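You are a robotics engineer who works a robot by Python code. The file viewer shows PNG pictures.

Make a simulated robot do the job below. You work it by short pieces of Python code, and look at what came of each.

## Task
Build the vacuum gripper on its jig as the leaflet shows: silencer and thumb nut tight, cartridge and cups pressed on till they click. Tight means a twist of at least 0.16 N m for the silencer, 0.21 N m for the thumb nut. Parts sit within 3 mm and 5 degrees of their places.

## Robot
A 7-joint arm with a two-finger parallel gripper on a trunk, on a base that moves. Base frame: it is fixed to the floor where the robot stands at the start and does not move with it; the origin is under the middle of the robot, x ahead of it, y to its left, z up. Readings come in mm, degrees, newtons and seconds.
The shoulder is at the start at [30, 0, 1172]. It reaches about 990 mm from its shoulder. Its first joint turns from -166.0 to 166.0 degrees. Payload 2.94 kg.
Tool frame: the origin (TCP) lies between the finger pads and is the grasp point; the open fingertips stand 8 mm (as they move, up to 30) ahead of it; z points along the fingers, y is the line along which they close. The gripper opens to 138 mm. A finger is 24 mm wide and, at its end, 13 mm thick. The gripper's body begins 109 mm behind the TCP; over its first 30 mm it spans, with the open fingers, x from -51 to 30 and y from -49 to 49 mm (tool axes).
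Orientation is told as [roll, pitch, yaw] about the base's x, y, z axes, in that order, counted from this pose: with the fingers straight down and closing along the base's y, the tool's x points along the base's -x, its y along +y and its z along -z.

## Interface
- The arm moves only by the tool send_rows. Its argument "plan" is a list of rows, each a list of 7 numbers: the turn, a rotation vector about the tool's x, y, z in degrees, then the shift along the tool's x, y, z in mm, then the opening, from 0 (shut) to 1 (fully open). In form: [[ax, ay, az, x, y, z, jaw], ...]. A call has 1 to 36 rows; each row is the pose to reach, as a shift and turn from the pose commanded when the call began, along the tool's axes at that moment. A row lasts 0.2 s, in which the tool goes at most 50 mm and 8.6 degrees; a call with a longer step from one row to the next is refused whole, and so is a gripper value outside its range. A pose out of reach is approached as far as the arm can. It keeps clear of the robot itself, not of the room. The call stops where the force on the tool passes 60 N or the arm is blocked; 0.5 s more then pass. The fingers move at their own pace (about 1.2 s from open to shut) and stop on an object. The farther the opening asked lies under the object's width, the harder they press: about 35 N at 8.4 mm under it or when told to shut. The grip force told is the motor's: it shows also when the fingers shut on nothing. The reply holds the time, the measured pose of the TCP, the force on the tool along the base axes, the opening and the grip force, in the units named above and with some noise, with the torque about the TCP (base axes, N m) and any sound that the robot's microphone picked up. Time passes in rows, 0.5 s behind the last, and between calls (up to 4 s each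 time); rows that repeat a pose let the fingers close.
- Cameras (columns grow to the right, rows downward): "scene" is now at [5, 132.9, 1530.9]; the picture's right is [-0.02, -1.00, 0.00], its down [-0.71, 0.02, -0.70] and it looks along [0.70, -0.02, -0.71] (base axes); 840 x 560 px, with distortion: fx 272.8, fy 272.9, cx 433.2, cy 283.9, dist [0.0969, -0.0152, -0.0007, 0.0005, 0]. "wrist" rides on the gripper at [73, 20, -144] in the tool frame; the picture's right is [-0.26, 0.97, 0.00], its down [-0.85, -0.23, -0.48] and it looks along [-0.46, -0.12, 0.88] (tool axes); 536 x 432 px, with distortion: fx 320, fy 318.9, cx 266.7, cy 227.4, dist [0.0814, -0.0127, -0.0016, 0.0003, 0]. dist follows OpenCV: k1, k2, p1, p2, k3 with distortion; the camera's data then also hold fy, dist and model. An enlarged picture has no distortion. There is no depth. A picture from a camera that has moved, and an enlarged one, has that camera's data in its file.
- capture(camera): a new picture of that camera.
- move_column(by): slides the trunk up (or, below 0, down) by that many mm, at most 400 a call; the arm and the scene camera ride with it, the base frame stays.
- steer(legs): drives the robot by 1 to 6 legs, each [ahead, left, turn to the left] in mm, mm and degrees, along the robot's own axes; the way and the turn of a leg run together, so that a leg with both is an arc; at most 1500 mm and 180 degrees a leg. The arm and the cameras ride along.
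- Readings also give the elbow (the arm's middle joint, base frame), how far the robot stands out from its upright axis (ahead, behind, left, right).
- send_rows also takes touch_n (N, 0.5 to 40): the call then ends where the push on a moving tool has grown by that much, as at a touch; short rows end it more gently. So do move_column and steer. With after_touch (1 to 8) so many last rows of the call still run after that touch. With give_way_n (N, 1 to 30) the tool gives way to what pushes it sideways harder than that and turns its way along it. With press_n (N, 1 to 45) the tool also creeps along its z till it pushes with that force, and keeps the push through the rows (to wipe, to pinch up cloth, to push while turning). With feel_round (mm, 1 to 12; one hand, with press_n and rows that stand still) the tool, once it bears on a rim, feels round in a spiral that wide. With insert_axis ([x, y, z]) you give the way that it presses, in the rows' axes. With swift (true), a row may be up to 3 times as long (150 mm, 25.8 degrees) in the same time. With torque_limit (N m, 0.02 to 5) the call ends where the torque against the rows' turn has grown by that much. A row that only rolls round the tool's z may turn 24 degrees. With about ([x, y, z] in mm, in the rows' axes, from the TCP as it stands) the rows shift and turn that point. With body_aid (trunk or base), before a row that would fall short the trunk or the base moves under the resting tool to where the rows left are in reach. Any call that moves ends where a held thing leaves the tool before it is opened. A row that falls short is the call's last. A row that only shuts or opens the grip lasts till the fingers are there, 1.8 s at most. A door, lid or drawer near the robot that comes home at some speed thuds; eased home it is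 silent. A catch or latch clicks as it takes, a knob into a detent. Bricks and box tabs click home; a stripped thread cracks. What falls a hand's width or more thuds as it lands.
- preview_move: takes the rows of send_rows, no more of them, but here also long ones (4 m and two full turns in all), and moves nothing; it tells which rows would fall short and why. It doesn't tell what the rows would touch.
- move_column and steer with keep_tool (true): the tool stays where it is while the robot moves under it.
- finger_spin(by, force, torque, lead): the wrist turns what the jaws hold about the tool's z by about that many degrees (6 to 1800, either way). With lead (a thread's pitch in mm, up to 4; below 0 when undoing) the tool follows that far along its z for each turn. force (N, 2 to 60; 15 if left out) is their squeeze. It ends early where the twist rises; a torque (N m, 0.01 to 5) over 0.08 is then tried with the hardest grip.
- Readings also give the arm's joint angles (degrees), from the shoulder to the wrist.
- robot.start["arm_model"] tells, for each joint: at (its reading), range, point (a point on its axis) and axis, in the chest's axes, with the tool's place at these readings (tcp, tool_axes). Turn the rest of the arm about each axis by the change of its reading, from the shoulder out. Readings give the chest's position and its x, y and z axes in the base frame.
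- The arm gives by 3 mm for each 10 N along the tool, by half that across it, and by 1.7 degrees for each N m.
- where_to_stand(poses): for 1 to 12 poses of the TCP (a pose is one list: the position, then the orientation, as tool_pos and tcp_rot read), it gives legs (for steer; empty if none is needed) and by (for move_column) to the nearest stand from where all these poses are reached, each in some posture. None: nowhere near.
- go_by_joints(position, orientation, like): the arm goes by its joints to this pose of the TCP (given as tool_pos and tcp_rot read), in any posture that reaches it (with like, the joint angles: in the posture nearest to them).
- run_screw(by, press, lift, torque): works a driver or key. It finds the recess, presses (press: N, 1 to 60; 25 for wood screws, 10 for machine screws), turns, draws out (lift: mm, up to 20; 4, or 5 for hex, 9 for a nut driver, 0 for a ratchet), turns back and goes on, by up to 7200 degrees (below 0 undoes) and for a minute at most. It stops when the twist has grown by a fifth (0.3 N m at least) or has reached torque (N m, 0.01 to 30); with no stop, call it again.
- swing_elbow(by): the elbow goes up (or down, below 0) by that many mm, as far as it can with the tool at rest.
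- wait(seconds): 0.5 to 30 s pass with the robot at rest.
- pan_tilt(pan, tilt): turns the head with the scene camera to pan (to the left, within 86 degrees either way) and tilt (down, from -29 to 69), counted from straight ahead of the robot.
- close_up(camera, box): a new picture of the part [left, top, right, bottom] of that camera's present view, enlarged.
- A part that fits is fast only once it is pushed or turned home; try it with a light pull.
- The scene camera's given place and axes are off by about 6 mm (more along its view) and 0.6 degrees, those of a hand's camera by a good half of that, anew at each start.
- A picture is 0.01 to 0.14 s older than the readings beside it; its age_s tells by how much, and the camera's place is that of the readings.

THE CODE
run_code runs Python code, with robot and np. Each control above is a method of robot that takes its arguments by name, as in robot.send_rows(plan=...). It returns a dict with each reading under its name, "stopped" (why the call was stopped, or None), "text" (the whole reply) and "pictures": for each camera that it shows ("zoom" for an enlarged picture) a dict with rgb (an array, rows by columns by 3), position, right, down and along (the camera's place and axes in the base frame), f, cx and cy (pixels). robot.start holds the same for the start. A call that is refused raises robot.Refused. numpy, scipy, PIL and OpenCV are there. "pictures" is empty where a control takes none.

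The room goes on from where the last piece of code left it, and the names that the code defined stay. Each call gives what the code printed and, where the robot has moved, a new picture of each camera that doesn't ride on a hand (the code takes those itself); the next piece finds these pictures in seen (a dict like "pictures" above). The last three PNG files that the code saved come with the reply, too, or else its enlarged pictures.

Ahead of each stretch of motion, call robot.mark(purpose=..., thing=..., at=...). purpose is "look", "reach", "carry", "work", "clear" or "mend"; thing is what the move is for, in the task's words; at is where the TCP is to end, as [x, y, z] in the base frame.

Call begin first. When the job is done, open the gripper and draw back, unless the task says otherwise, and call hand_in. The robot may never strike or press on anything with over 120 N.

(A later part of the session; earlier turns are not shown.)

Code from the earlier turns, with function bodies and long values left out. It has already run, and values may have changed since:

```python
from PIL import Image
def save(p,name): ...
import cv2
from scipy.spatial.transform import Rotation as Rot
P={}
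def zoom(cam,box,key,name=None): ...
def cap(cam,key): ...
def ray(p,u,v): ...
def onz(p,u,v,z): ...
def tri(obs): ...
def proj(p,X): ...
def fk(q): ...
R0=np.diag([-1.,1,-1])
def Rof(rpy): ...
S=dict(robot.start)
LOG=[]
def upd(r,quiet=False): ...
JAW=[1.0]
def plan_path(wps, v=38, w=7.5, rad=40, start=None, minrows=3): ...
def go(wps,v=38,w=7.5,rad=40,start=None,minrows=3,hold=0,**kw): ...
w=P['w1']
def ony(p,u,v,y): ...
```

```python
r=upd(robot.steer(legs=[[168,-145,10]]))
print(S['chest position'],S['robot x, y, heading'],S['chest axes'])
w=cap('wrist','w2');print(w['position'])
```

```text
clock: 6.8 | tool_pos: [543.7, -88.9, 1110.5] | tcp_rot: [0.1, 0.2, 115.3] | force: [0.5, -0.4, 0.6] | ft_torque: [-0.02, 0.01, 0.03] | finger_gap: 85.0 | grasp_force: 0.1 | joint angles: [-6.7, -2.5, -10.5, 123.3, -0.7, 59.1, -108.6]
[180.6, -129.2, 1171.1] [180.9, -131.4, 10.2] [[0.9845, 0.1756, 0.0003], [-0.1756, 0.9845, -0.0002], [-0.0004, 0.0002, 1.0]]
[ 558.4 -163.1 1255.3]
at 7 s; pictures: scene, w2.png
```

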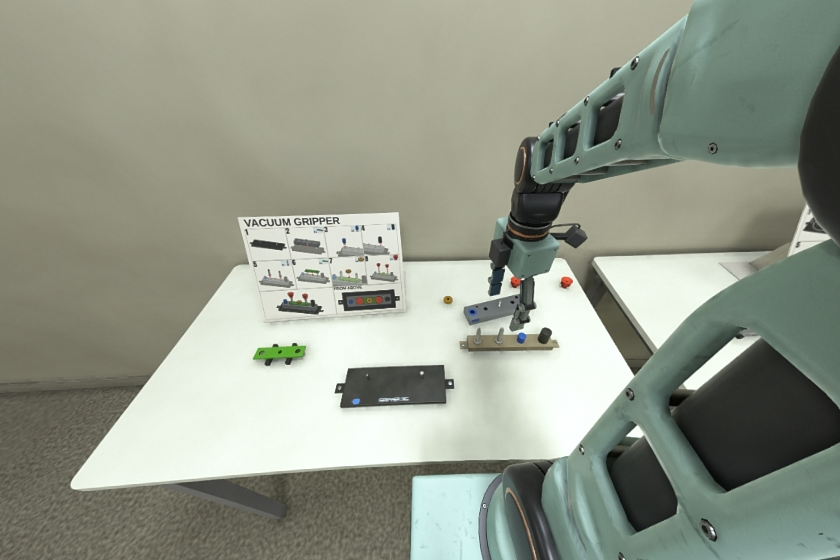

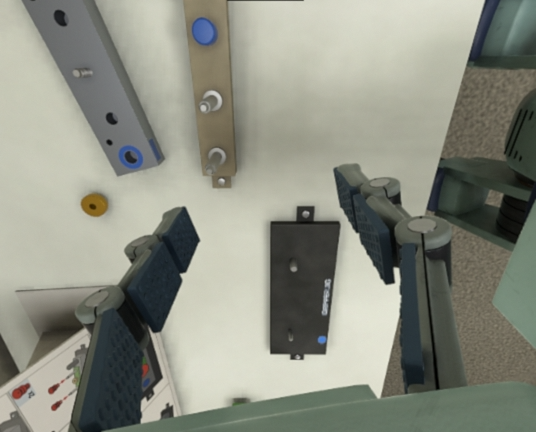

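```python
import time
def mosaic(cam,key,box=None,mag=4):
    base=robot.capture(camera=cam)['pictures'][cam]
    H,W=base['rgb'].shape[:2]
    box=box or [0,0,W,H]
    tw,th=W/mag,H/mag
    nx=max(1,int(np.ceil((box[2]-box[0]-tw)/(tw*0.85)))+1);ny=max(1,int(np.ceil((box[3]-box[1]-th)/(th*0.85)))+1)
    f=base['f']*mag;cx=base['cx']*mag;cy=base['cy']*mag
    acc=np.zeros((int(H*mag),int(W*mag),3),np.float32);wt=np.zeros(acc.shape[:2],np.float32)
    for x in np.linspace(box[0],max(box[0],box[2]-tw),nx):
        for y in np.linspace(box[1],max(box[1],box[3]-th),ny):
            x=min(x,W-tw);y=min(y,H-th)
            z=robot.close_up(camera=cam,box=[float(x),float(y),float(x+tw),float(y+th)])['pictures']['zoom']
            s=f/z['f'];h,w_=z['rgb'].shape[:2]
            ox,oy=cx-s*z['cx'],cy-s*z['cy']
            x0,y0=max(0,int(ox)-2),max(0,int(oy)-2);x1,y1=min(acc.shape[1],int(ox+s*w_)+2),min(acc.shape[0],int(oy+s*h)+2)
            M=np.array([[s,0,ox-x0],[0,s,oy-y0]])
            m=np.zeros((h,w_),np.float32);m[2:-2,2:-2]=1
            a=cv2.warpAffine(z['rgb'].astype(np.float32),M,(x1-x0,y1-y0),flags=cv2.INTER_CUBIC,borderMode=cv2.BORDER_REPLICATE);b=cv2.warpAffine(m,M,(x1-x0,y1-y0))
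            acc[y0:y1,x0:x1]+=a*b[...,None];wt[y0:y1,x0:x1]+=b
    p={k:np.array(z[k],float) for k in('position','right','down','along')}
    p.update(f=f,cx=cx,cy=cy,rgb=np.clip(acc/np.maximum(wt,1e-3)[...,None],0,255).astype(np.uint8),cam=cam,tool_pos=np.array(S['tool_pos']),tcp_rot=np.array(S['tcp_rot']),gap=S['finger_gap'])
    P[key]=p;return p
def crop(p,X,half=150,scale=2,marks=()):
    c=proj(p,X) if len(X)==3 else np.array(X,float)
    x0,y0=int(c[0])-half,int(c[1])-half
    M=np.array([[scale,0,-x0*scale],[0,scale,-y0*scale]],float)
    im=cv2.warpAffine(p['rgb'],M,(int(2*half*scale),)*2,flags=cv2.INTER_CUBIC)
    for m in marks:
        q=(proj(p,m) if len(m)==3 else np.array(m))-[x0,y0]; cv2.circle(im,tuple(int(round(t*scale*16)) for t in q),14,(255,0,255),-1,cv2.LINE_AA,4)
    return im,(x0,y0)
t=time.time()
mosaic('wrist','W2',[0,0,380,380],5);print(time.time()-t)
mosaic('scene','S2',[240,265,590,420],6);print(time.time()-t)
Image.fromarray(P['W2']['rgb'][:1900,:1900]).resize((950,950)).save('a.png')
Image.fromarray(P['S2']['rgb'][1590:2520,1440:3540]).resize((1400,620)).save('b.png')
```

```text
9.464121580123901
16.641480207443237
at 7 s; pictures: a.png, b.png
```

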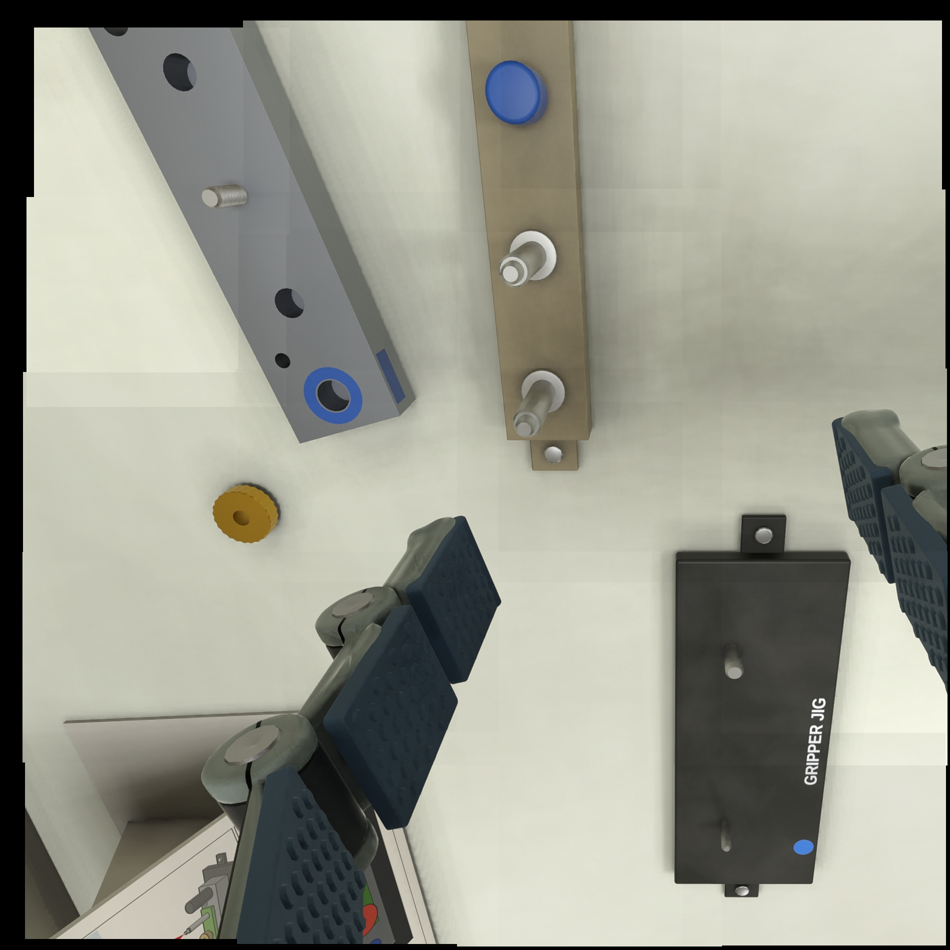

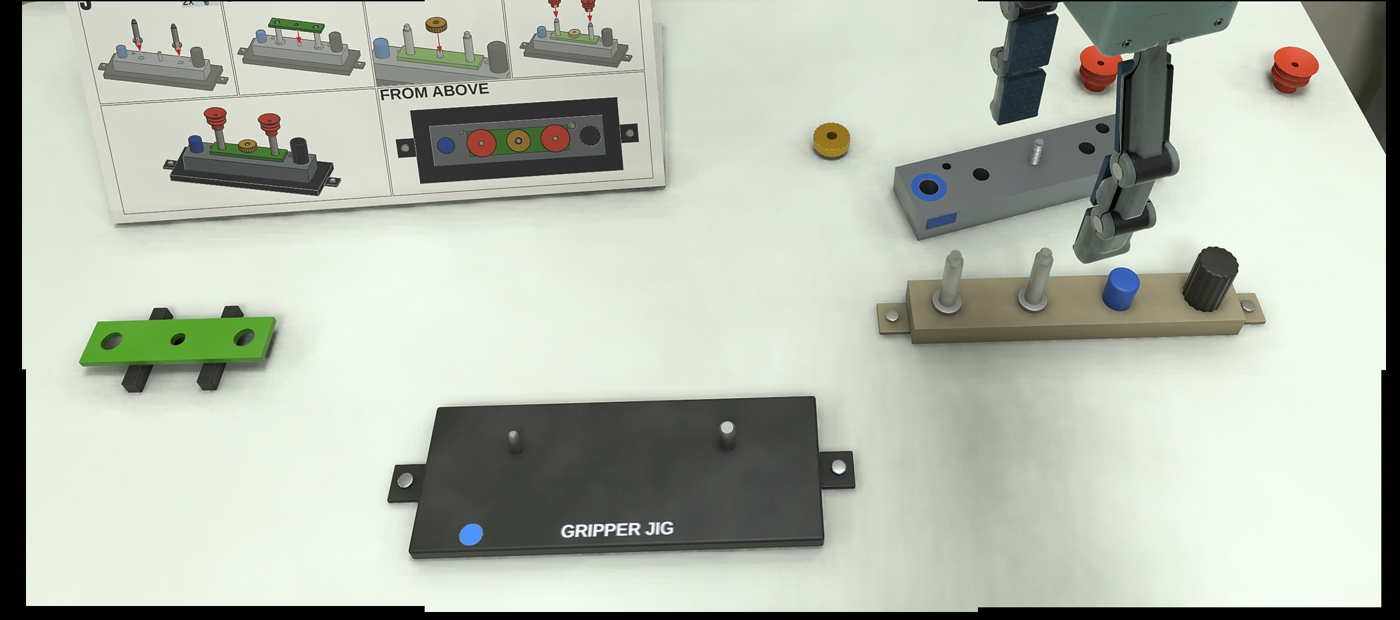

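```python
from scipy import ndimage as ndi
from scipy.optimize import least_squares
def projN(p,X):
    q=np.asarray(X,float)-p['position'];d=q@p['along']
    return np.stack([p['cx']+p['f']*(q@p['right'])/d,p['cy']+p['f']*(q@p['down'])/d],-1)
def rect(p,C,half,res):
    # top-down patch: rows = -x, cols = -y
    n=int(half/res);g=np.arange(-n,n+1)*res
    X=np.stack(np.broadcast_arrays(C[0]-g[:,None],C[1]-g[None,:],C[2]),-1)
    uv=projN(p,X).astype(np.float32)
    return cv2.remap(p['rgb'],uv[...,0],uv[...,1],cv2.INTER_CUBIC),n
TILES=[]
def fitc(p,C,r,search=2.0,dr=0.6,label='',arc=None,fixr=False):
    C=np.array(C,float);half=r*1.4+search+1.5;res=half/120
    im,n=rect(p,C,half,res)
    px=np.linalg.norm(C-p['position'])/p['f']
    g=np.log(im.astype(np.float32)+25);sg=max(1.0,0.6*px/res)
    gy=ndi.gaussian_filter(g,(sg,sg,0),order=(1,0,0));gx=ndi.gaussian_filter(g,(sg,sg,0),order=(0,1,0))
    # angles are base azimuths
    az=np.radians(np.arange(0,360,4.) if arc is None else np.concatenate([np.arange(a,b,3.) for a,b in arc]))
    cx_,sy_=-np.sin(az),-np.cos(az)
    def resp(x,y):
        x=x.astype(np.float32);y=y.astype(np.float32);sh=x.shape
        a=cv2.remap(gx,x.reshape(-1,sh[-1]),y.reshape(-1,sh[-1]),cv2.INTER_LINEAR)*cx_[:,None]+cv2.remap(gy,x.reshape(-1,sh[-1]),y.reshape(-1,sh[-1]),cv2.INTER_LINEAR)*sy_[:,None]
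        return np.linalg.norm(a,axis=-1).reshape(sh)
    o=np.arange(-search,search+1e-6,max(res*1.2,search/20))/res;best=(-1,)
    OX,OY=np.meshgrid(o,o)
    for rr in (np.arange(r-dr,r+dr+1e-6,max(res*1.2,dr/6)) if dr>0 else [r]):
        sc=np.sqrt(resp(n+OX[...,None]+rr/res*cx_,n+OY[...,None]+rr/res*sy_)).mean(-1);i=np.unravel_index(sc.argmax(),sc.shape)
        if sc[i]>best[0]: best=(sc[i],OX[i],OY[i],rr/res)
    _,ox,oy,R=best
    for it in range(2):
        wdt=max(3.,1.5*px/res);t=np.linspace(-wdt,wdt,41)
        a=resp(n+ox+(R+t[:,None])*cx_,n+oy+(R+t[:,None])*sy_)
        wgt=np.maximum(a-0.7*a.max(0),0)+1e-12;tt=(wgt*t[:,None]).sum(0)/wgt.sum(0);st=np.sqrt(np.minimum(a.max(0)/np.median(a.max(0)),1))
        ex,ey=ox+(R+tt)*cx_,oy+(R+tt)*sy_
        sol=least_squares(lambda q:np.r_[st*(np.hypot(ex-q[0],ey-q[1])-(r/res if fixr else q[2])),1e-3*(q[2]-r/res)],[ox,oy,R],loss='cauchy',f_scale=max(0.5,0.3*px/res));ox,oy,R=sol.x
    rms=np.median(np.abs(sol.fun))*res
    v=im.copy()
    for k in range(0,len(az),2): cv2.circle(v,(int((n+ox+R*cx_[k])*16),int((n+oy+R*sy_[k])*16)),10,(255,0,255),-1,cv2.LINE_AA,4)
    cv2.putText(v,'%s r%.2f'%(label,R*res),(2,14),0,0.5,(255,255,0),1,cv2.LINE_AA);TILES.append(cv2.resize(v,(200,200),interpolation=cv2.INTER_AREA))
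    return np.array([C[0]-oy*res,C[1]-ox*res,C[2]]),R*res,rms
def sheet(name='a.png',cols=7):
    T=TILES[:];TILES.clear();cols=min(cols,len(T))
    while len(T)%cols:T.append(np.zeros_like(T[0]))
    Image.fromarray(np.vstack([np.hstack(T[i:i+cols]) for i in range(0,len(T),cols)])).save(name)
FR={'bring':(887,12),'bp1':(887,3.3),'bs1':(887,5.9),'bs2':(887,5.9),'bp2':(887,5.2),'bsil':(887,5.2),'jdot':(872,7),'jscL':(866,4.2),'jscR':(866,4.2),'rscL':(866,4.2),'rscR':(866,4.2),'nut':(875,4.2),'pL':(878,6.8),'pC':(878,4.7),'pR':(878,6.8),'cup1':(890,18),'cup2':(890,18)}
OBS={}  # (view,feature)->(picture key,uv)
VIEW={'s_rack':'S0','s_jig':'S0','s_plate':'S0','s_cups':'S0','s_nut':'S0','w0':'W0','w1_jig':'W1','w1_rack':'W1'}
man={'s_rack':{'bring':(129,229),'bp1':(151,191),'bs1':(216,196),'bs2':(393,130),'bp2':(412,95),'bsil':(474,100),'rscL':(110,455)},
's_jig':{'jdot':(209,400),'jscL':(71,345),'jscR':(762,221)},'s_plate':{'pL':(204,296),'pC':(404,263),'pR':(601,231)},'s_cups':{'cup1':(207,277),'cup2':(697,226)},'s_nut':{'nut':(271,265)},
'w0':{'rscL':(477,101),'rscR':(52,238),'bs1':(394,294),'bs2':(264,356)},
'w1_jig':{'jdot':(347,353),'jscL':(311,406),'jscR':(197,41)},'w1_rack':{'rscL':(236,361)},
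'W2':{k:(2*u,2*v) for k,(u,v) in {'bring':(333,395),'bp1':(282,360),'bs1':(289,303),'bs2':(179,72),'rscL':(553,454),'jscR':(764,536),'jscL':(741,891),'jdot':(803,847),'nut':(241,517)}.items()},
'S2':{k:(1440+1.5*u,1590+1.5*v) for k,(u,v) in {'bring':(929,187),'bp1':(946,166),'bs1':(981,174),'bs2':(1086,148),'bp2':(1102,128),'rscL':(892,315),'rscR':(1248,305),'jscR':(839,466),'jscL':(405,480),'jdot':(471,534),'nut':(831,135),'pL':(111,341),'pC':(178,339),'pR':(244,337),'cup2':(1295,62)}.items()}}
for pk,d in man.items():
    for f,uv in d.items():
        z,r=FR[f];C,rr,rms=fitc(P[pk],onz(P[pk],*uv,z),r,1.5,0.5 if r<15 else 1.5,pk[:4]+' '+f)
        OBS[(VIEW.get(pk,pk),f)]=(pk,projN(P[pk],C))
sheet(cols=8)
```

```text
at 7 s; pictures: a.png
```

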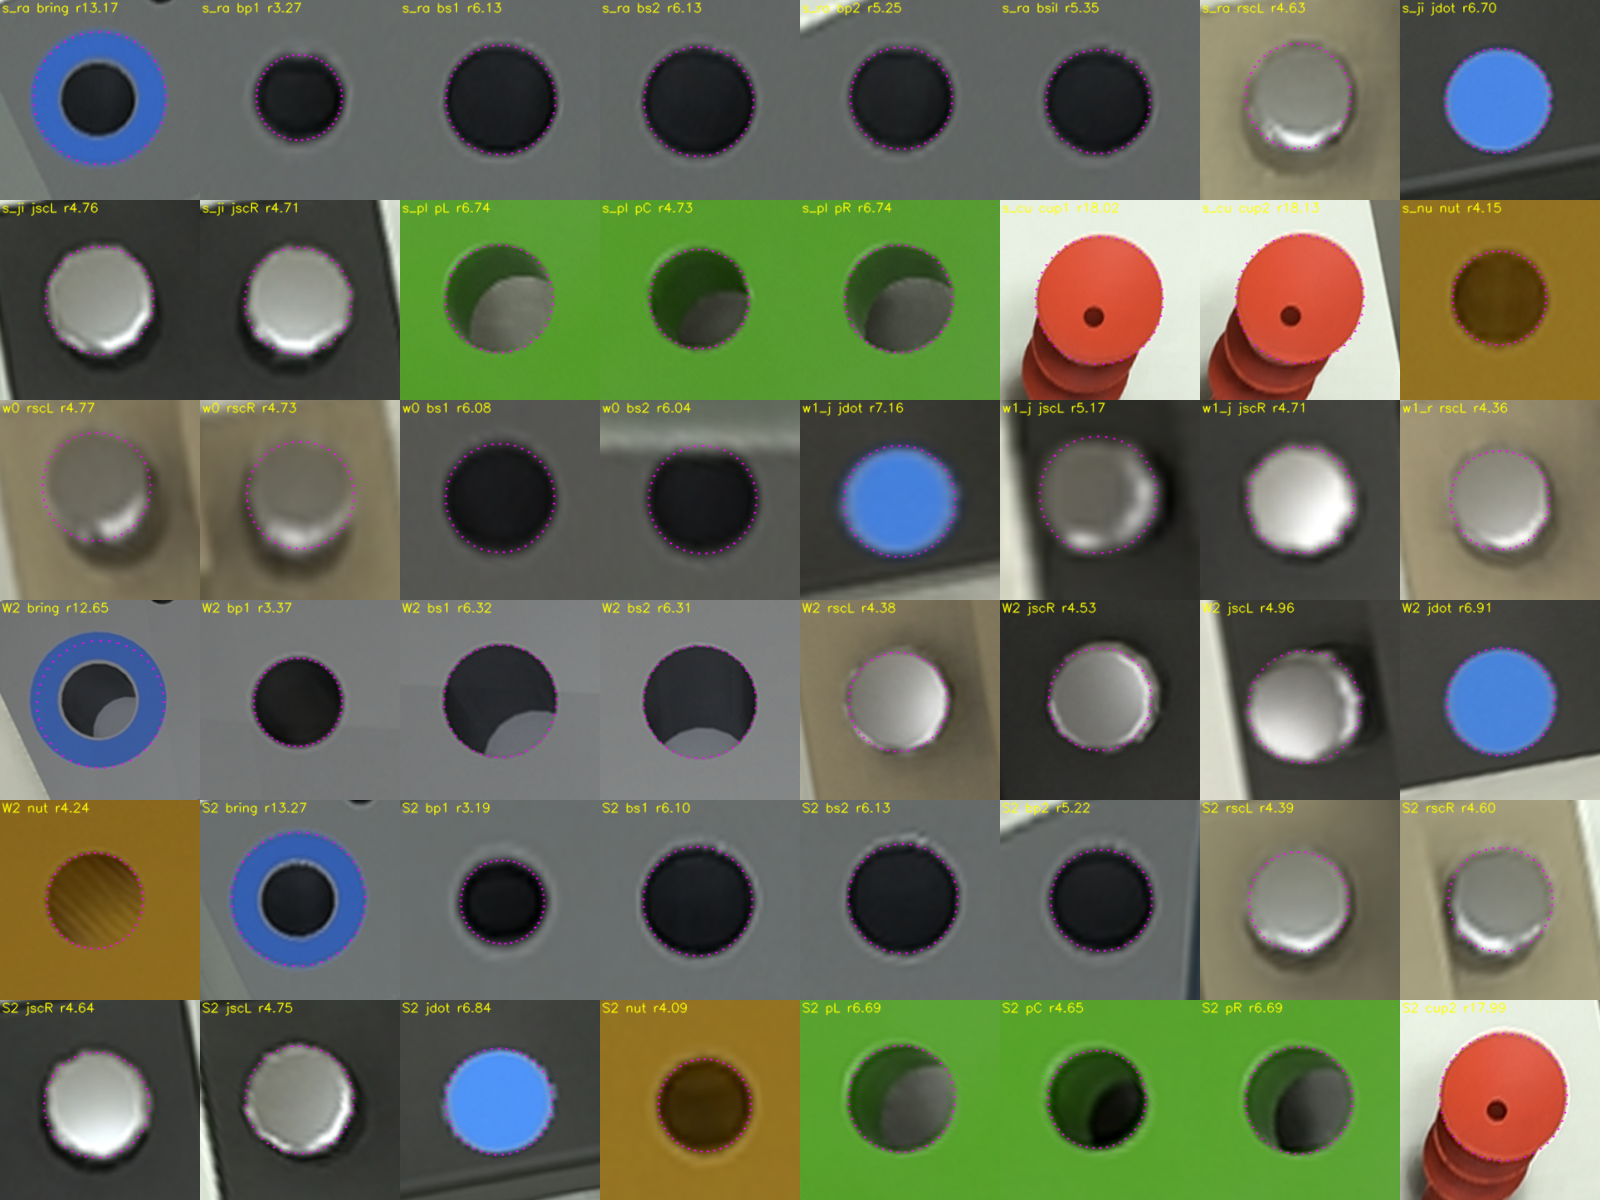

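```python
FR['bring']=(887,13.4)
for pk in ('W2','S2','s_rack'):
    C,rr,rms=fitc(P[pk],onz(P[pk],*man[pk]['bring'],887),13.4,1.5,0.5,pk);OBS[(VIEW.get(pk,pk),'bring')]=(pk,projN(P[pk],C))
TILES.clear()
def corr(p,c,dv=None):
    A=np.array([p['right'],p['down'],p['along']],float).T
    U,_,Vt=np.linalg.svd(A);A=U@Vt
    pos=p['position']+A@c[:3];A2=A@Rot.from_rotvec(np.radians(c[3:6])).as_matrix()
    if dv is not None: pos=pos+dv[:3];A2=Rot.from_rotvec(np.radians(dv[3:])).as_matrix()@A2
    q=dict(p);q.update(position=pos,right=A2[:,0],down=A2[:,1],along=A2[:,2],f=p['f']*(1+c[6]/100));return q
PT={};CAL={'W':np.zeros(7),'S':np.zeros(7)};DV={}
SIG={'jscL':.35,'jscR':.3,'rscL':.35,'rscR':.4,'cup1':.4,'cup2':.4}
SAMEZ=[['bring','bp1','bs1','bs2','bp2','bsil'],['jscL','jscR','rscL','rscR'],['pL','pC','pR'],['cup1','cup2']]
EXTRA=[]
def BA(sp=0.3,sr=0.06,verbose=True):
    feats=sorted({f for _,f in OBS});views=sorted({v for v,_ in OBS})
    for f in feats:
        if f not in PT:
            pk,uv=[o for (v,g),o in OBS.items() if g==f][0];PT[f]=onz(P[pk],*uv,FR[f][0])
    x0=np.r_[CAL['W'],CAL['S'],np.concatenate([DV.get(v,np.zeros(6)) for v in views]),np.concatenate([PT[f] for f in feats])]
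    def un(x):
        return {'W':x[:7],'S':x[7:14]},{v:x[14+6*i:20+6*i] for i,v in enumerate(views)},{f:x[14+6*len(views)+3*i:17+6*len(views)+3*i] for i,f in enumerate(feats)}
    def fun(x,raw=False):
        cal,dv,pt=un(x);res=[];cache={};rw={}
        for (v,f),(pk,uv) in OBS.items():
            if pk not in cache: cache[pk]=corr(P[pk],cal[v[0]],dv[v])
            q=cache[pk];e=(projN(q,pt[f])-uv)*((pt[f]-q['position'])@q['along'])/q['f'];rw[(v,f)]=e
            res.append(e/SIG.get(f,0.1 if v[0]=='W' else 0.15))
        if raw:return rw
        res+=[cal['W']/[2.5,2.5,3.5,.3,.3,.3,.3],cal['S']/[4,4,7,.5,.5,.5,.3]]+[dv[v]/([sp]*3+[sr]*3) for v in views]
        for g in SAMEZ:
            z=np.array([pt[f][2] for f in g if f in pt])
            if len(z)>1:res.append((z-z.mean())/0.15)
        res.append(np.array([(pt[f][2]-FR[f][0])/30 for f in feats]))
        for ex in EXTRA:res.append(np.atleast_1d(ex(cal,dv,pt)))
        return np.concatenate(res)
    sol=least_squares(fun,x0,loss='soft_l1',f_scale=2);cal,dv,pt=un(sol.x);CAL.update(cal);DV.update(dv);PT.update(pt)
    sd=np.sqrt(np.diag(np.linalg.inv(sol.jac.T@sol.jac)));c2,_,p2=un(sd)
    print('cost',round(sol.cost,1),'n',len(sol.fun)-len(x0));print('W',cal['W'],'+-',c2['W']);print('S',cal['S'])
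    if verbose:
        for v in views:print(v,dv[v])
        for f in feats:print(f,pt[f],p2[f])
    print({k:e.round(2) for k,e in fun(sol.x,True).items() if np.linalg.norm(e)>0.4})
def cam(pk): 
    v=VIEW.get(pk,pk);return corr(P[pk],CAL[v[0]],DV.get(v))
BA()
p=P['W2'];Rt=Rof(p['tcp_rot']);print(Rt.T@(p['position']-p['tool_pos']),np.round(Rt.T@np.array([p['right'],p['down'],p['along']]).T,4).T.tolist())
a,o1=crop(p,(920,1180),220,2);b,o2=crop(p,(1740,980),220,2);print(o1,o2);Image.fromarray(np.hstack([a,b])).save('a.png')
```

```text
cost 5.2 n 77
W [ 3.28 -0.6   1.45  0.3  -0.09 -0.07  0.12] +- [1.11 1.51 2.48 0.09 0.11 0.13 0.27]
S [ 0.38 -2.31 -1.86 -0.03  0.02  0.32  0.05]
S0 [ 0.06 -0.1  -0.02 -0.01 -0.01 -0.01]
S2 [-0.07  0.09  0.03  0.01  0.02  0.  ]
W0 [ 0.02  0.01 -0.02  0.01  0.01 -0.  ]
W1 [-0.11  0.08  0.07  0.04  0.03  0.01]
W2 [ 0.1  -0.08 -0.06 -0.03 -0.04 -0.01]
bp1 [712.41 -47.61 889.05] [1.37 1.11 2.79]
bp2 [ 769.42 -168.06  889.09] [1.64 1.25 2.8 ]
bring [690.1  -35.13 889.12] [1.3  1.07 2.79]
bs1 [708.28 -73.8  889.06] [1.37 1.09 2.79]
bs2 [ 746.58 -154.64  889.11] [1.54 1.19 2.8 ]
bsil [ 764.91 -193.39  889.09] [1.65 1.25 2.8 ]
cup1 [ 844.6  -170.99  891.73] [4.37 2.05 4.08]
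cup2 [ 866.12 -331.82  891.73] [4.2  2.52 4.07]
jdot [395.85 223.36 873.22] [0.91 1.01 2.79]
jscL [424.44 277.76 867.43] [1.04 1.19 2.8 ]
jscR [472.78   9.17 867.49] [0.83 0.75 2.79]
nut [743.29  43.73 874.96] [1.45 1.24 2.81]
pC [492.14 464.79 878.13] [1.61 1.63 2.96]
pL [484.16 508.83 878.13] [1.69 1.74 2.96]
pR [500.04 420.72 878.13] [1.53 1.53 2.96]
rscL [588.4  -16.26 867.45] [1.07 0.91 2.79]
rscR [ 633.3  -265.45  867.45] [1.4  1.12 2.8 ]
{}
[  73.87   18.67 -144.51] [[-0.2625, 0.965, 0.0004], [-0.8484, -0.2306, -0.4766], [-0.4598, -0.1254, 0.8791]]
(700, 960) (1520, 760)
at 7 s; pictures: a.png
```

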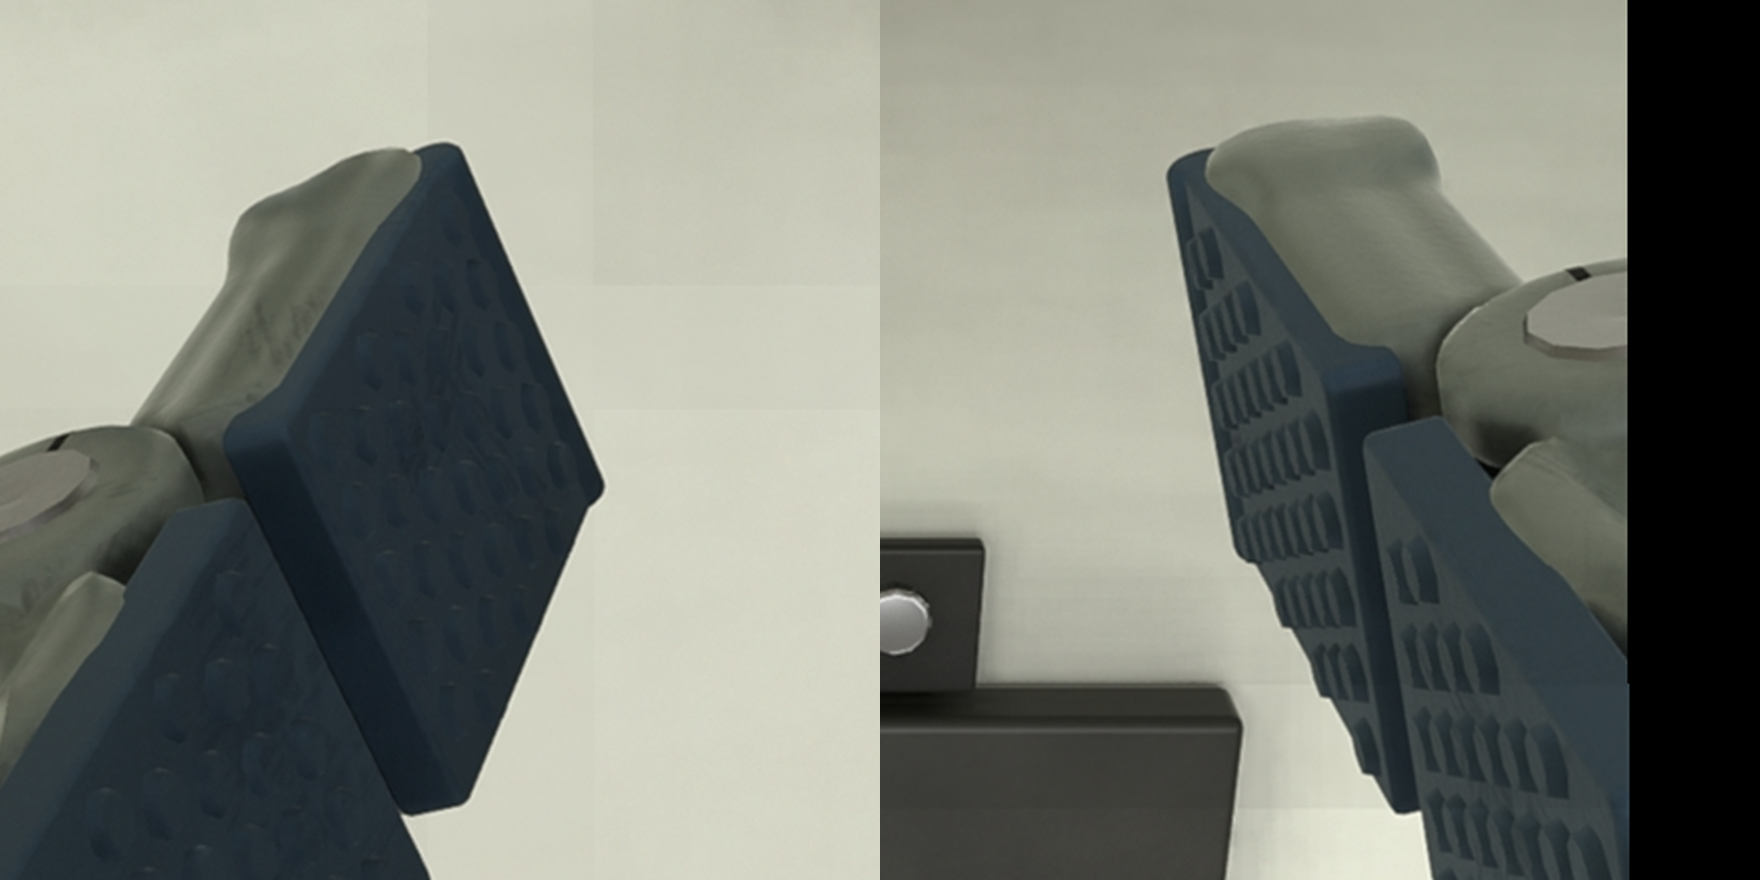

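```python
MOUNT=dict(position=np.array([73,19.75,-144.4]),right=np.array([-0.2610,0.9653,0]),down=np.array([-0.8488,-0.2295,-0.4763]),along=np.array([-0.4597,-0.1243,0.8793]))
def toolcam(pk,cal=None):
    q=dict(P[pk]);q.update(MOUNT);return corr(q,CAL['W'] if cal is None else cal)
for cal in (np.zeros(7),CAL['W']):
    q=toolcam('W2',cal)
    for k,(u,v) in {'tip+':(460,143),'tip-':(607,488),'top+':(285,415),'top-':(468,803)}.items(): print('L',k,ony(q,700+u/2,960+v/2,-42.5))
    for k,(u,v) in {'tip+':(1165,162),'tip-':(1236,560),'top+':(1322,385),'top-':(1396,815)}.items(): print('R',k,ony(q,1520+(u-880)/2,760+v/2,42.5))
print([ (l['tool_pos'],l['tcp_rot']) for l in LOG])
def toolpose(p):
    A=np.array([p['right'],p['down'],p['along']],float).T;B=np.array([MOUNT['right'],MOUNT['down'],MOUNT['along']]).T
    Rt=Rot.from_matrix(A@np.linalg.inv(B)).as_matrix();return p['position']-Rt@MOUNT['position'],Rot.from_matrix(Rt@R0).as_euler('xyz',degrees=True),Rt
for k in('w0','w1','W2'):print(toolpose(P[k])[:2])
mosaic('scene','S2g',[470,215,600,340],6)
im,o=crop(P['S2g'],(520*6,285*6),330,1.5);print(o);Image.fromarray(im).save('a.png')
```

```text
L tip+ [ 13.34 -42.5   16.37]
L tip- [ -9.52 -42.5   16.24]
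L top+ [ 15.01 -42.5  -16.91]
L top- [ -7.44 -42.5  -17.18]
R tip+ [ 3.49 42.5  44.28]
R tip- [-24.17  42.5   44.25]
R top+ [ 7.16 42.5  -0.81]
R top- [-16.44  42.5   -2.48]
L tip+ [ 10.25 -42.5   26.26]
L tip- [-13.74 -42.5   26.28]
L top+ [ 11.8  -42.5   -8.64]
L top- [-11.76 -42.5   -8.76]
R tip+ [12.57 42.5  21.24]
R tip- [-11.38  42.5   21.3 ]
R top+ [ 15.62  42.5  -18.06]
R top- [ -4.79  42.5  -19.43]
[([234.5, -248.0, 1126.9], [0.0, 0.0, 2.2]), ([365.8, -23.7, 1110.5], [0.2, 0.3, 105.3]), ([543.7, -88.9, 1110.5], [0.1, 0.2, 115.3])]
(array([ 234.07, -253.78, 1127.47]), array([0.02, 0.02, 0.02]))
(array([ 368.43,  -25.66, 1110.49]), array([  0.05,   0.31, 105.26]))
(array([ 545.2 ,  -89.14, 1110.64]), array([  0.07,   0.18, 115.21]))
(2790, 1380)
at 7 s; pictures: a.png
```

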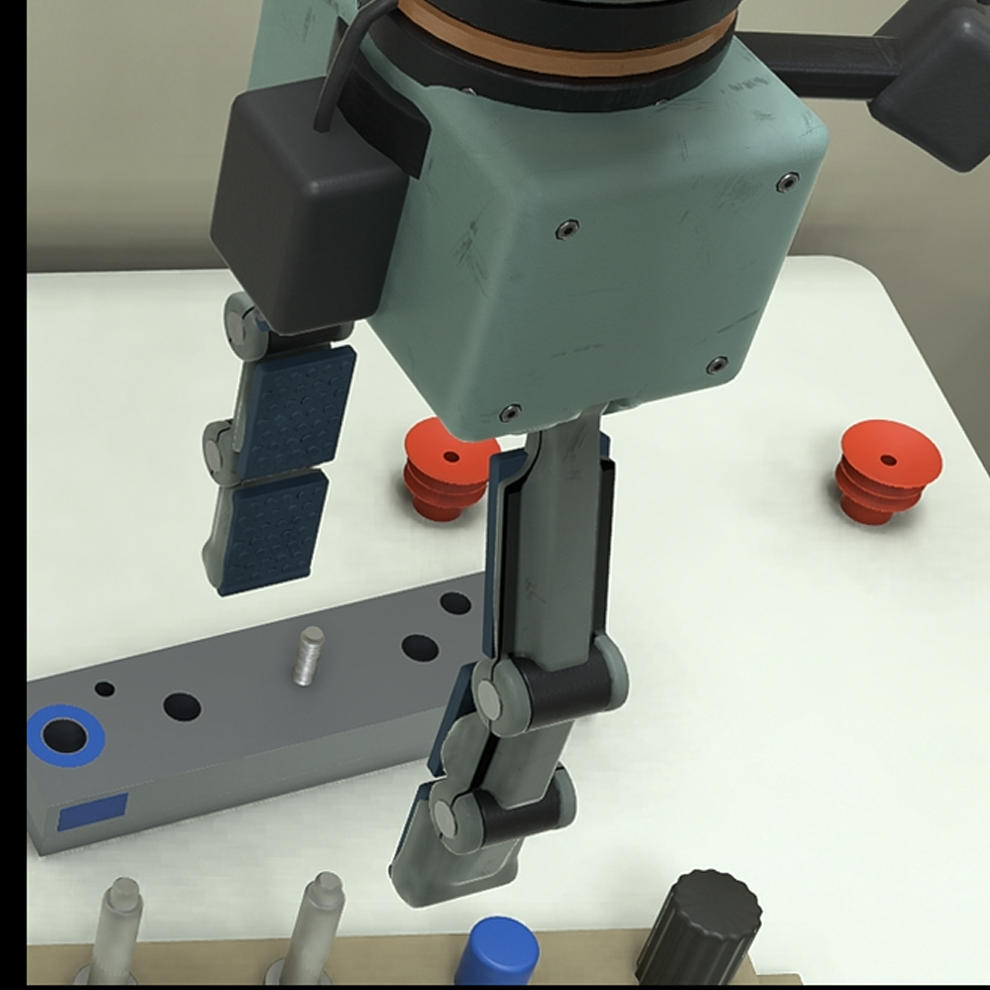

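```python
FING=[('W2',85.0,[((700+460/2,960+143/2),1,-1),((700+607/2,960+488/2),-1,-1),((1520+285/2,760+162/2),1,1),((1520+356/2,760+560/2),-1,1)])]
def fingres(cal,dv,pt,show=False):
    out=[]
    for pk,gap,L in FING:
        q=toolcam(pk,cal['W']);A=[];b=[]
        for uv,sx,sy in L:
            o,d=ray(q,*uv);M=(np.eye(3)-np.outer(d,d))/0.2
            A.append(M@np.diag([sx,sy,1.]));b.append(M@o)
        A.append(np.array([[0,1/0.4,0]]));b.append([(gap/2+0.1)/0.4]);A=np.vstack(A);b=np.concatenate(b)
        x=np.linalg.lstsq(A,b,rcond=None)[0];out.append(A@x-b)
        if show:print(pk,gap,x)
    return np.concatenate(out)
EXTRA[:]=[fingres];BA(verbose=False);fingres(CAL,DV,PT,True)
def here():
    p=robot.capture(camera='wrist')['pictures']['wrist'];t,e,_=toolpose(p)
    if e[2]<-90:e[2]+=360
    return t,e
def go(wps,v=38,w=7.5,rad=40,start=None,minrows=3,hold=0,**kw):
    rows=plan_path(wps,v,w,rad,start or here(),minrows);rows+= [rows[-1]]*hold
    t=robot.preview_move(plan=rows)['text']
    if 'every row is in reach' not in t: raise Exception(t)
    r=robot.send_rows(plan=rows,**kw);JAW[0]=rows[-1][6]
    upd(r);print('cam-tool',*here());return r
c=(PT['bs1']+PT['bs2'])/2;d=PT['bsil']-PT['bring'];yb=90+np.degrees(np.arctan2(d[0],-d[1]));print(c,yb)
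go([([c[0]-15,c[1]+2,1010],yb,78),([c[0],c[1],965],yb,75)],rad=40)
mosaic('wrist','W3',[0,0,536,390],5)
Image.fromarray(P['W3']['rgb']).resize((1072,864),Image.LANCZOS).save('a.png')
```

```text
cost 7.3 n 90
W [ 2.53 -1.25  0.7   0.28 -0.09 -0.02  0.23] +- [0.32 1.39 2.38 0.08 0.09 0.09 0.26]
S [-0.16 -2.61 -1.88 -0.03  0.08  0.35  0.01]
{}
W2 85.0 [12.04 42.39 24.41]
[ 728.48 -114.94  888.39] 115.24920061083552
clock: 9.0 | tool_pos: [729.3, -117.0, 964.0] | tcp_rot: [0.1, -0.1, 115.3] | force: [-0.2, 0.4, -0.3] | ft_torque: [0.0, -0.02, -0.01] | finger_gap: 73.9 | grasp_force: 0.0 | joint angles: [2.3, 35.8, -9.3, 96.5, 7.3, 48.5, -119.9] | joints allow a turn about the tool's z of: [330.0, -100.0]
cam-tool [ 729.83 -114.48  964.57] [  0.08  -0.08 115.35]
at 9 s; pictures: scene, a.png
```

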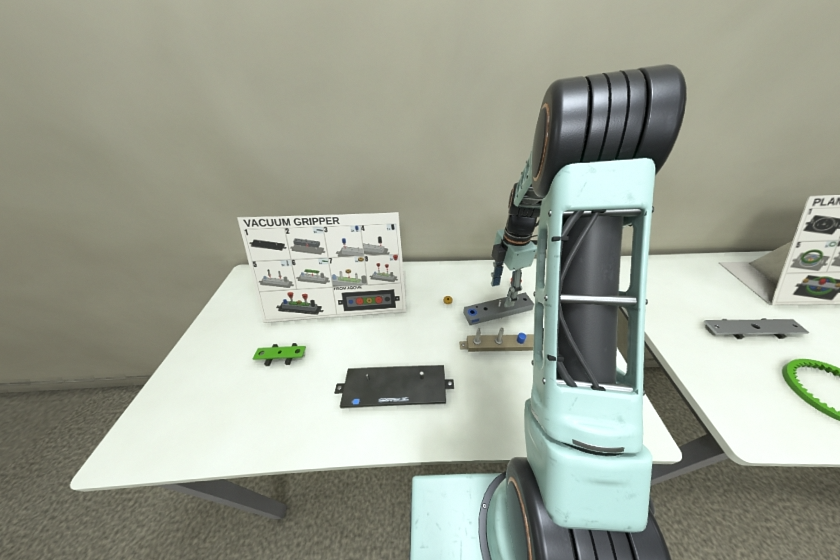

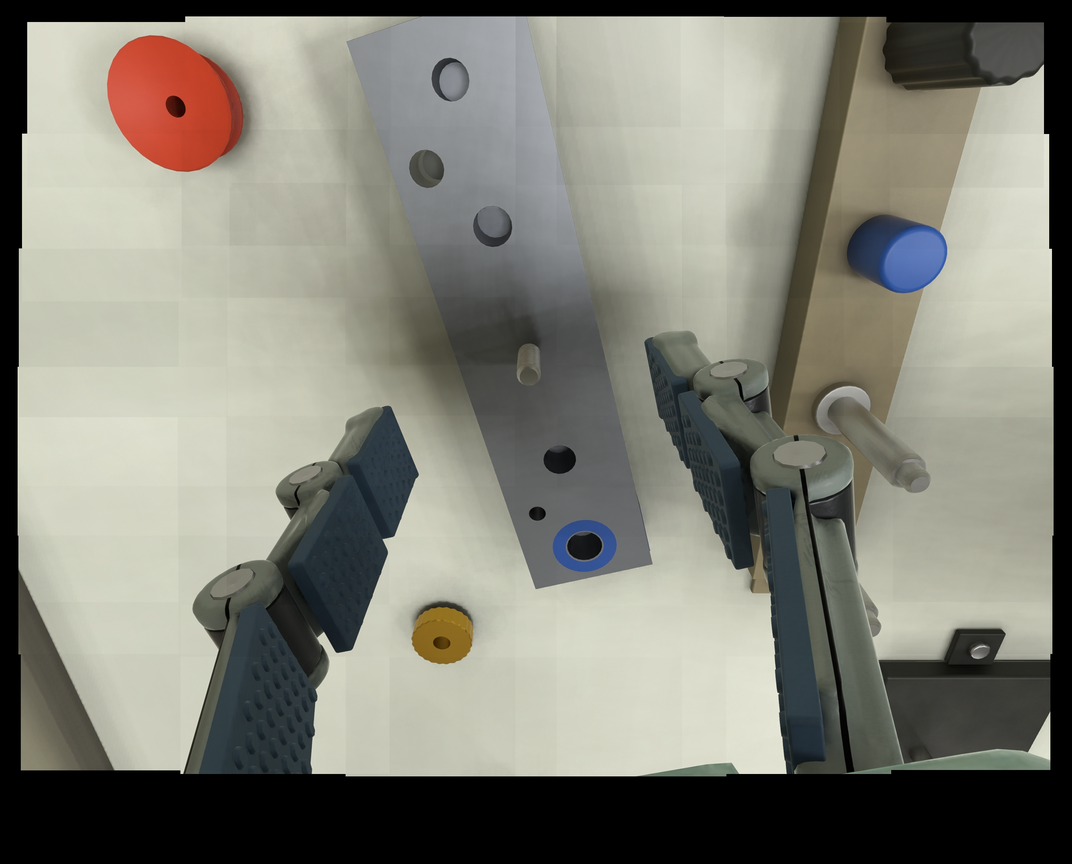

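```python
RAD={}
def observe(pk,feats,search=2.5,**kw):
    q=cam(pk)
    for f in feats:
        r=FR[f][1];C,rr,rms=fitc(q,PT[f],r,search,0.4 if r<15 else 0.8,pk+' '+f,**kw)
        OBS[(VIEW.get(pk,pk),f)]=(pk,projN(q,C));RAD[f]=rr;print(f,(C-PT[f])[:2],'r%.2f'%rr,'e%.2f'%rms)
for f,r in {'bs1':6.2,'bs2':6.2,'bp2':5.3,'bsil':5.4,'jscR':4.6,'jscL':4.6,'rscL':4.5,'rscR':4.5,'jdot':6.9}.items():FR[f]=(FR[f][0],r)
observe('W3',['bring','bp1','bs1','bs2','bp2','bsil','nut','cup1','jscR'])
sheet(cols=5);BA()
ims=[]
for pk in('W2','S2','s_jig'):
    row=[]
    for X in([450,212,885],[473,81,885]):
        im,o=crop(cam(pk),X,50,4);row.append(im);print(pk,o)
    ims.append(np.vstack(row))
im=np.hstack(ims);Image.fromarray((255*(im/255)**0.7).astype(np.uint8)).save('b.png')
```

```text
bring [0.32 0.4 ] r13.37 e0.01
bp1 [0.49 0.33] r3.35 e0.01
bs1 [0.58 0.31] r6.25 e0.02
bs2 [0.72 0.36] r6.33 e0.02
bp2 [0.72 0.48] r5.44 e0.01
bsil [0.73 0.55] r5.54 e0.02
nut [0.3  0.65] r4.20 e0.03
cup1 [ 1.39 -0.06] r17.76 e0.03
jscR [-0.12  0.38] r4.53 e0.05
cost 9.3 n 108
W [ 2.6  -1.12  0.54  0.3  -0.11 -0.05  0.24] +- [0.28 1.36 2.34 0.08 0.07 0.07 0.2 ]
S [ 0.29 -2.08 -2.36  0.01  0.02  0.32  0.02]
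S0 [ 0.04 -0.09 -0.03  0.   -0.   -0.  ]
S2 [-0.05  0.08  0.04  0.    0.   -0.  ]
W0 [ 0.09  0.02  0.03  0.01 -0.02  0.  ]
W1 [-0.18  0.18  0.02  0.05  0.04  0.04]
W2 [ 0.16 -0.13  0.02 -0.03 -0.06  0.02]
W3 [-0.06 -0.06 -0.08 -0.03 -0.   -0.04]
bp1 [713.99 -47.82 888.07] [0.38 0.58 2.62]
bp2 [ 771.28 -168.63  888.09] [0.42 0.65 2.62]
bring [691.53 -35.3  888.21] [0.37 0.57 2.61]
bs1 [709.88 -74.08 888.07] [0.36 0.58 2.61]
bs2 [ 748.37 -155.22  888.08] [0.39 0.62 2.62]
bsil [ 766.73 -193.97  888.1 ] [0.42 0.66 2.62]
cup1 [ 848.4  -172.24  889.43] [0.79 0.77 2.75]
cup2 [ 869.86 -333.71  889.43] [1.19 1.02 2.76]
jdot [396.47 223.83 872.29] [0.58 0.63 2.63]
jscL [425.15 278.35 866.5 ] [0.66 0.73 2.62]
jscR [473.57   9.11 866.57] [0.4  0.5  2.62]
nut [744.85  43.77 874.14] [0.47 0.63 2.63]
pC [493.   465.81 877.28] [1.04 0.96 2.78]
pL [485.   509.96 877.28] [1.09 1.03 2.78]
pR [500.92 421.65 877.28] [0.99 0.89 2.78]
rscL [589.52 -16.39 866.51] [0.43 0.52 2.62]
rscR [ 634.48 -266.28  866.51] [0.64 0.66 2.62]
{}
W2 (1408, 1626)
W2 (1426, 1279)
S2 (2160, 2205)
S2 (2478, 2197)
s_jig (195, 207)
s_jig (533, 149)
at 9 s; pictures: a.png, b.png
```

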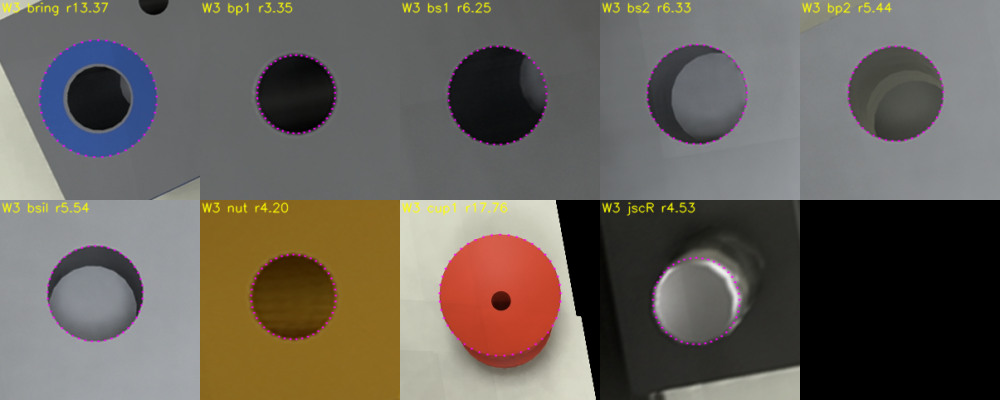

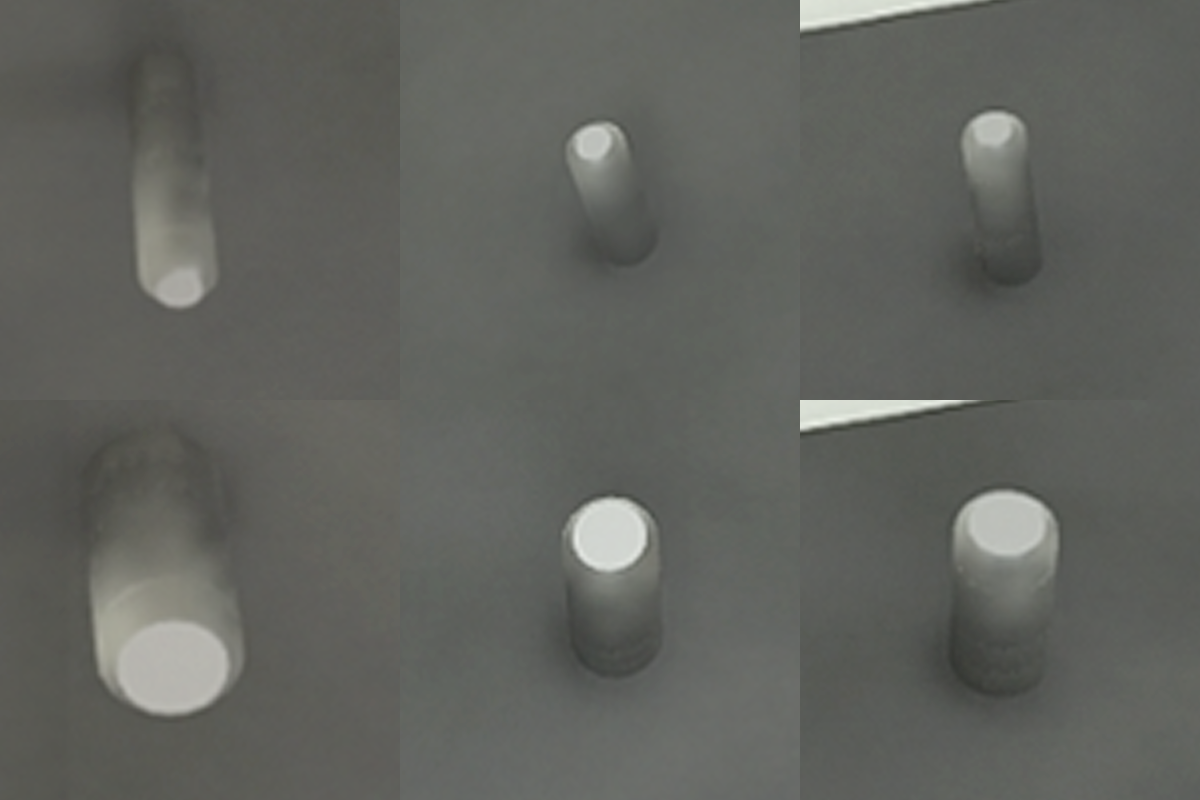

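```python
FR.update({'jp1':(896,1.8),'jp2':(896,3.8),'stemA':(936,3.0),'stemB':(936,3.0),'stud':(914,3.0)})
for pk,o1,o2,a,b in(('W2',(1408,1626),(1426,1279),(180,287),(173,268)),('S2',(2160,2205),(2478,2197),(193,142),(210,135)),('s_jig',(195,207),(533,149),(193,128),(206,124))):
    v=VIEW.get(pk,pk);OBS[(v,'jp1')]=(pk,np.array(o1)+np.array(a)/4);OBS[(v,'jp2')]=(pk,np.array(o2)+np.array(b)/4)
def T(*obs): return tri([(cam(pk),u,v) for pk,u,v in obs])
def s2(u,v):return('S2',1440+1.5*u,1590+1.5*v)
PT['stemA']=T(('W2',1048,858),('s_rack',229,306),('w1_rack',75,298))[0];PT['stemB']=T(('W2',1020,547),('s_rack',386,282),('W3',917*2.5,484*2.5))[0];PT['stud']=T(('W2',420,396),('s_rack',314,121),('W3',528*2.5,376*2.5))[0]
for pk in('W2','S2','s_rack'):observe(pk,['stemA','stemB','stud'],1.0)
observe('W3',['stemB','stud'],1.0);observe('w1_rack',['stemA'],1.0)
sheet(cols=6);BA(verbose=False)
for f in('jp1','jp2','stemA','stemB','stud'):print(f,PT[f])
print(np.linalg.norm(PT['jp1']-PT['jp2']),np.linalg.norm(PT['bp1']-PT['bp2']))
print('body bottom corner',T(('W2',830,798),('s_rack',124,330),s2(920,240)),'top',T(('W2',799,833),('s_rack',130,282)))
print('cart top',T(('W2',1026,185),('s_rack',517,324),('W3',912*2.5,257*2.5)))
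print('sil top',T(('w0',128,298),('s_rack',677,268),s2(1219,262)))
print('rack top corner',T(('W2',1014,879),('s_rack',129,389),('w1_rack',161,347)))
q=cam('W3')
for uv in((347,42),(536,588),(652,563)):print(onz(q,uv[0]*2.5+.75,uv[1]*2.5+.75,PT['bs1'][2]))
```

```text
stemA [ 0.05 -0.05] r2.80 e0.01
stemB [-0.08  0.05] r2.84 e0.01
stud [ 0.16 -0.02] r3.03 e0.01
stemA [ 0.   -0.01] r3.29 e0.12
stemB [0.02 0.14] r3.22 e0.11
stud [ 0.39 -0.24] r3.00 e0.03
stemA [-0.04 -0.12] r3.30 e0.10
stemB [ 0.06 -0.02] r3.32 e0.08
stud [ 0.56 -0.4 ] r3.01 e0.02
stemB [-0.95  0.2 ] r2.79 e0.02
stud [-0.31  0.17] r3.00 e0.02
stemA [ 0.45 -0.11] r3.01 e0.14
cost 13.3 n 134
W [ 2.62 -1.04  1.18  0.31 -0.11 -0.04  0.05] +- [0.27 1.34 2.31 0.07 0.07 0.07 0.16]
S [ 0.92 -2.98 -2.8  -0.04 -0.02  0.31  0.04]
{}
jp1 [452.23 212.05 894.12]
jp2 [475.85  80.49 894.31]
stemA [596.26 -52.84 938.74]
stemB [ 606.83 -111.76  938.79]
stud [ 729.12 -114.62  911.21]
133.66848592775443 133.60369769964407
body bottom corner (array([660.67, -32.25, 862.07]), [0.68, 0.52, 0.68]) top (array([660.41, -31.3 , 889.03]), [0.38, 0.38])
cart top (array([ 617.87, -171.07,  902.92]), [0.72, 0.57, 0.53])
sil top (array([ 628.1 , -229.98,  921.06]), [0.19, 0.26, 0.25])
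rack top corner (array([611.23, -25.05, 879.56]), [0.25, 0.3, 0.47])
[ 797.04 -197.87  888.16]
[707.42  -9.44 888.16]
[661.1  -31.59 888.16]
at 9 s; pictures: a.png
```

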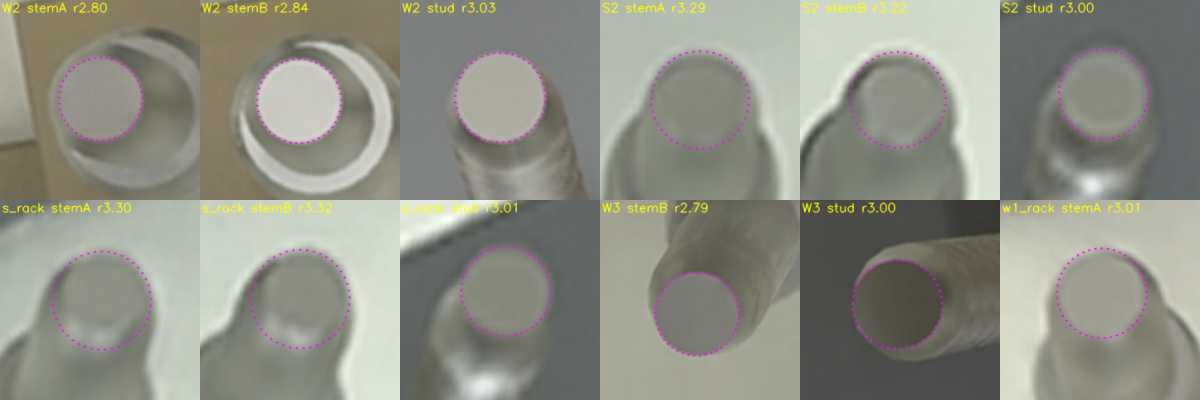

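```python
def grip(gap):
    r=robot.send_rows(plan=[[0,0,0,0,0,0,gap/138.]]);JAW[0]=gap/138.;return upd(r)
def here_v(v):
    # tool pose of view v, refined by the landmarks
    t,e,_=toolpose(corr(P[v],np.zeros(7),DV.get(v)))
    if e[2]<-90:e[2]+=360
    return t,e
c=(PT['bs1']+PT['bs2'])/2;d=PT['bsil']-PT['bring'];yb=90+np.degrees(np.arctan2(d[0],-d[1]));print(c,yb,here_v('W3'))
ub=np.r_[d[:2]/np.linalg.norm(d[:2]),0];vb=np.cross([0,0,1],ub)
BODY={f:np.array([(PT[f]-c)@ub,(PT[f]-c)@vb,PT[f][2]-c[2]]) for f in['bring','bp1','bs1','bs2','bp2','bsil','stud']};print(BODY)
robot.mark(purpose='reach',thing='gripper body',at=[float(c[0]),float(c[1]),896])
go([([c[0],c[1],896],yb,68)],v=22,start=here_v('W3'))
grip(38)
mosaic('wrist','W4',[120,0,420,390],5)
Image.fromarray(P['W4']['rgb']).resize((1072,864),Image.LANCZOS).save('a.png')
```

```text
[ 729.12 -114.61  888.18] 115.34597192693067 (array([ 729.86, -114.62,  964.51]), array([  0.09,  -0.06, 115.3 ]))
{'bring': array([-87.77,   0.02,   0.12]), 'bp1': array([-66.84,  14.95,  -0.03]), 'bs1': array([-44.88,  -0.01,  -0.02]), 'bs2': array([44.88,  0.01,  0.02]), 'bp2': array([66.76, 14.97,  0.03]), 'bsil': array([87.67,  0.02,  0.05]), 'stud': array([ 0.01, -0.  , 23.03])}
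clock: 10.7 | tool_pos: [727.0, -116.0, 896.6] | tcp_rot: [0.1, -0.1, 115.3] | force: [0.3, 0.0, 0.6] | ft_torque: [0.01, 0.01, 0.02] | finger_gap: 69.1 | grasp_force: 0.1 | joint angles: [2.4, 42.5, -9.1, 97.9, 9.6, 40.5, -121.6] | joints allow a turn about the tool's z of: [330.0, -100.0]
cam-tool [ 728.71 -115.88  897.77] [  0.2   -0.03 115.19]
clock: 11.4 | tool_pos: [727.2, -115.8, 896.5] | tcp_rot: [0.0, -0.1, 115.3] | force: [-0.8, 0.0, 1.2] | mean force: [0.37, 0.15, 0.07] | ft_torque: [0.13, -0.17, -0.01] | finger_gap: 52.1 | grasp_force: 34.5 | joint angles: [2.4, 42.5, -9.1, 97.9, 9.6, 40.4, -121.6] | joints allow a turn about the tool's z of: [330.0, -100.0]
at 11 s; pictures: scene, a.png
```

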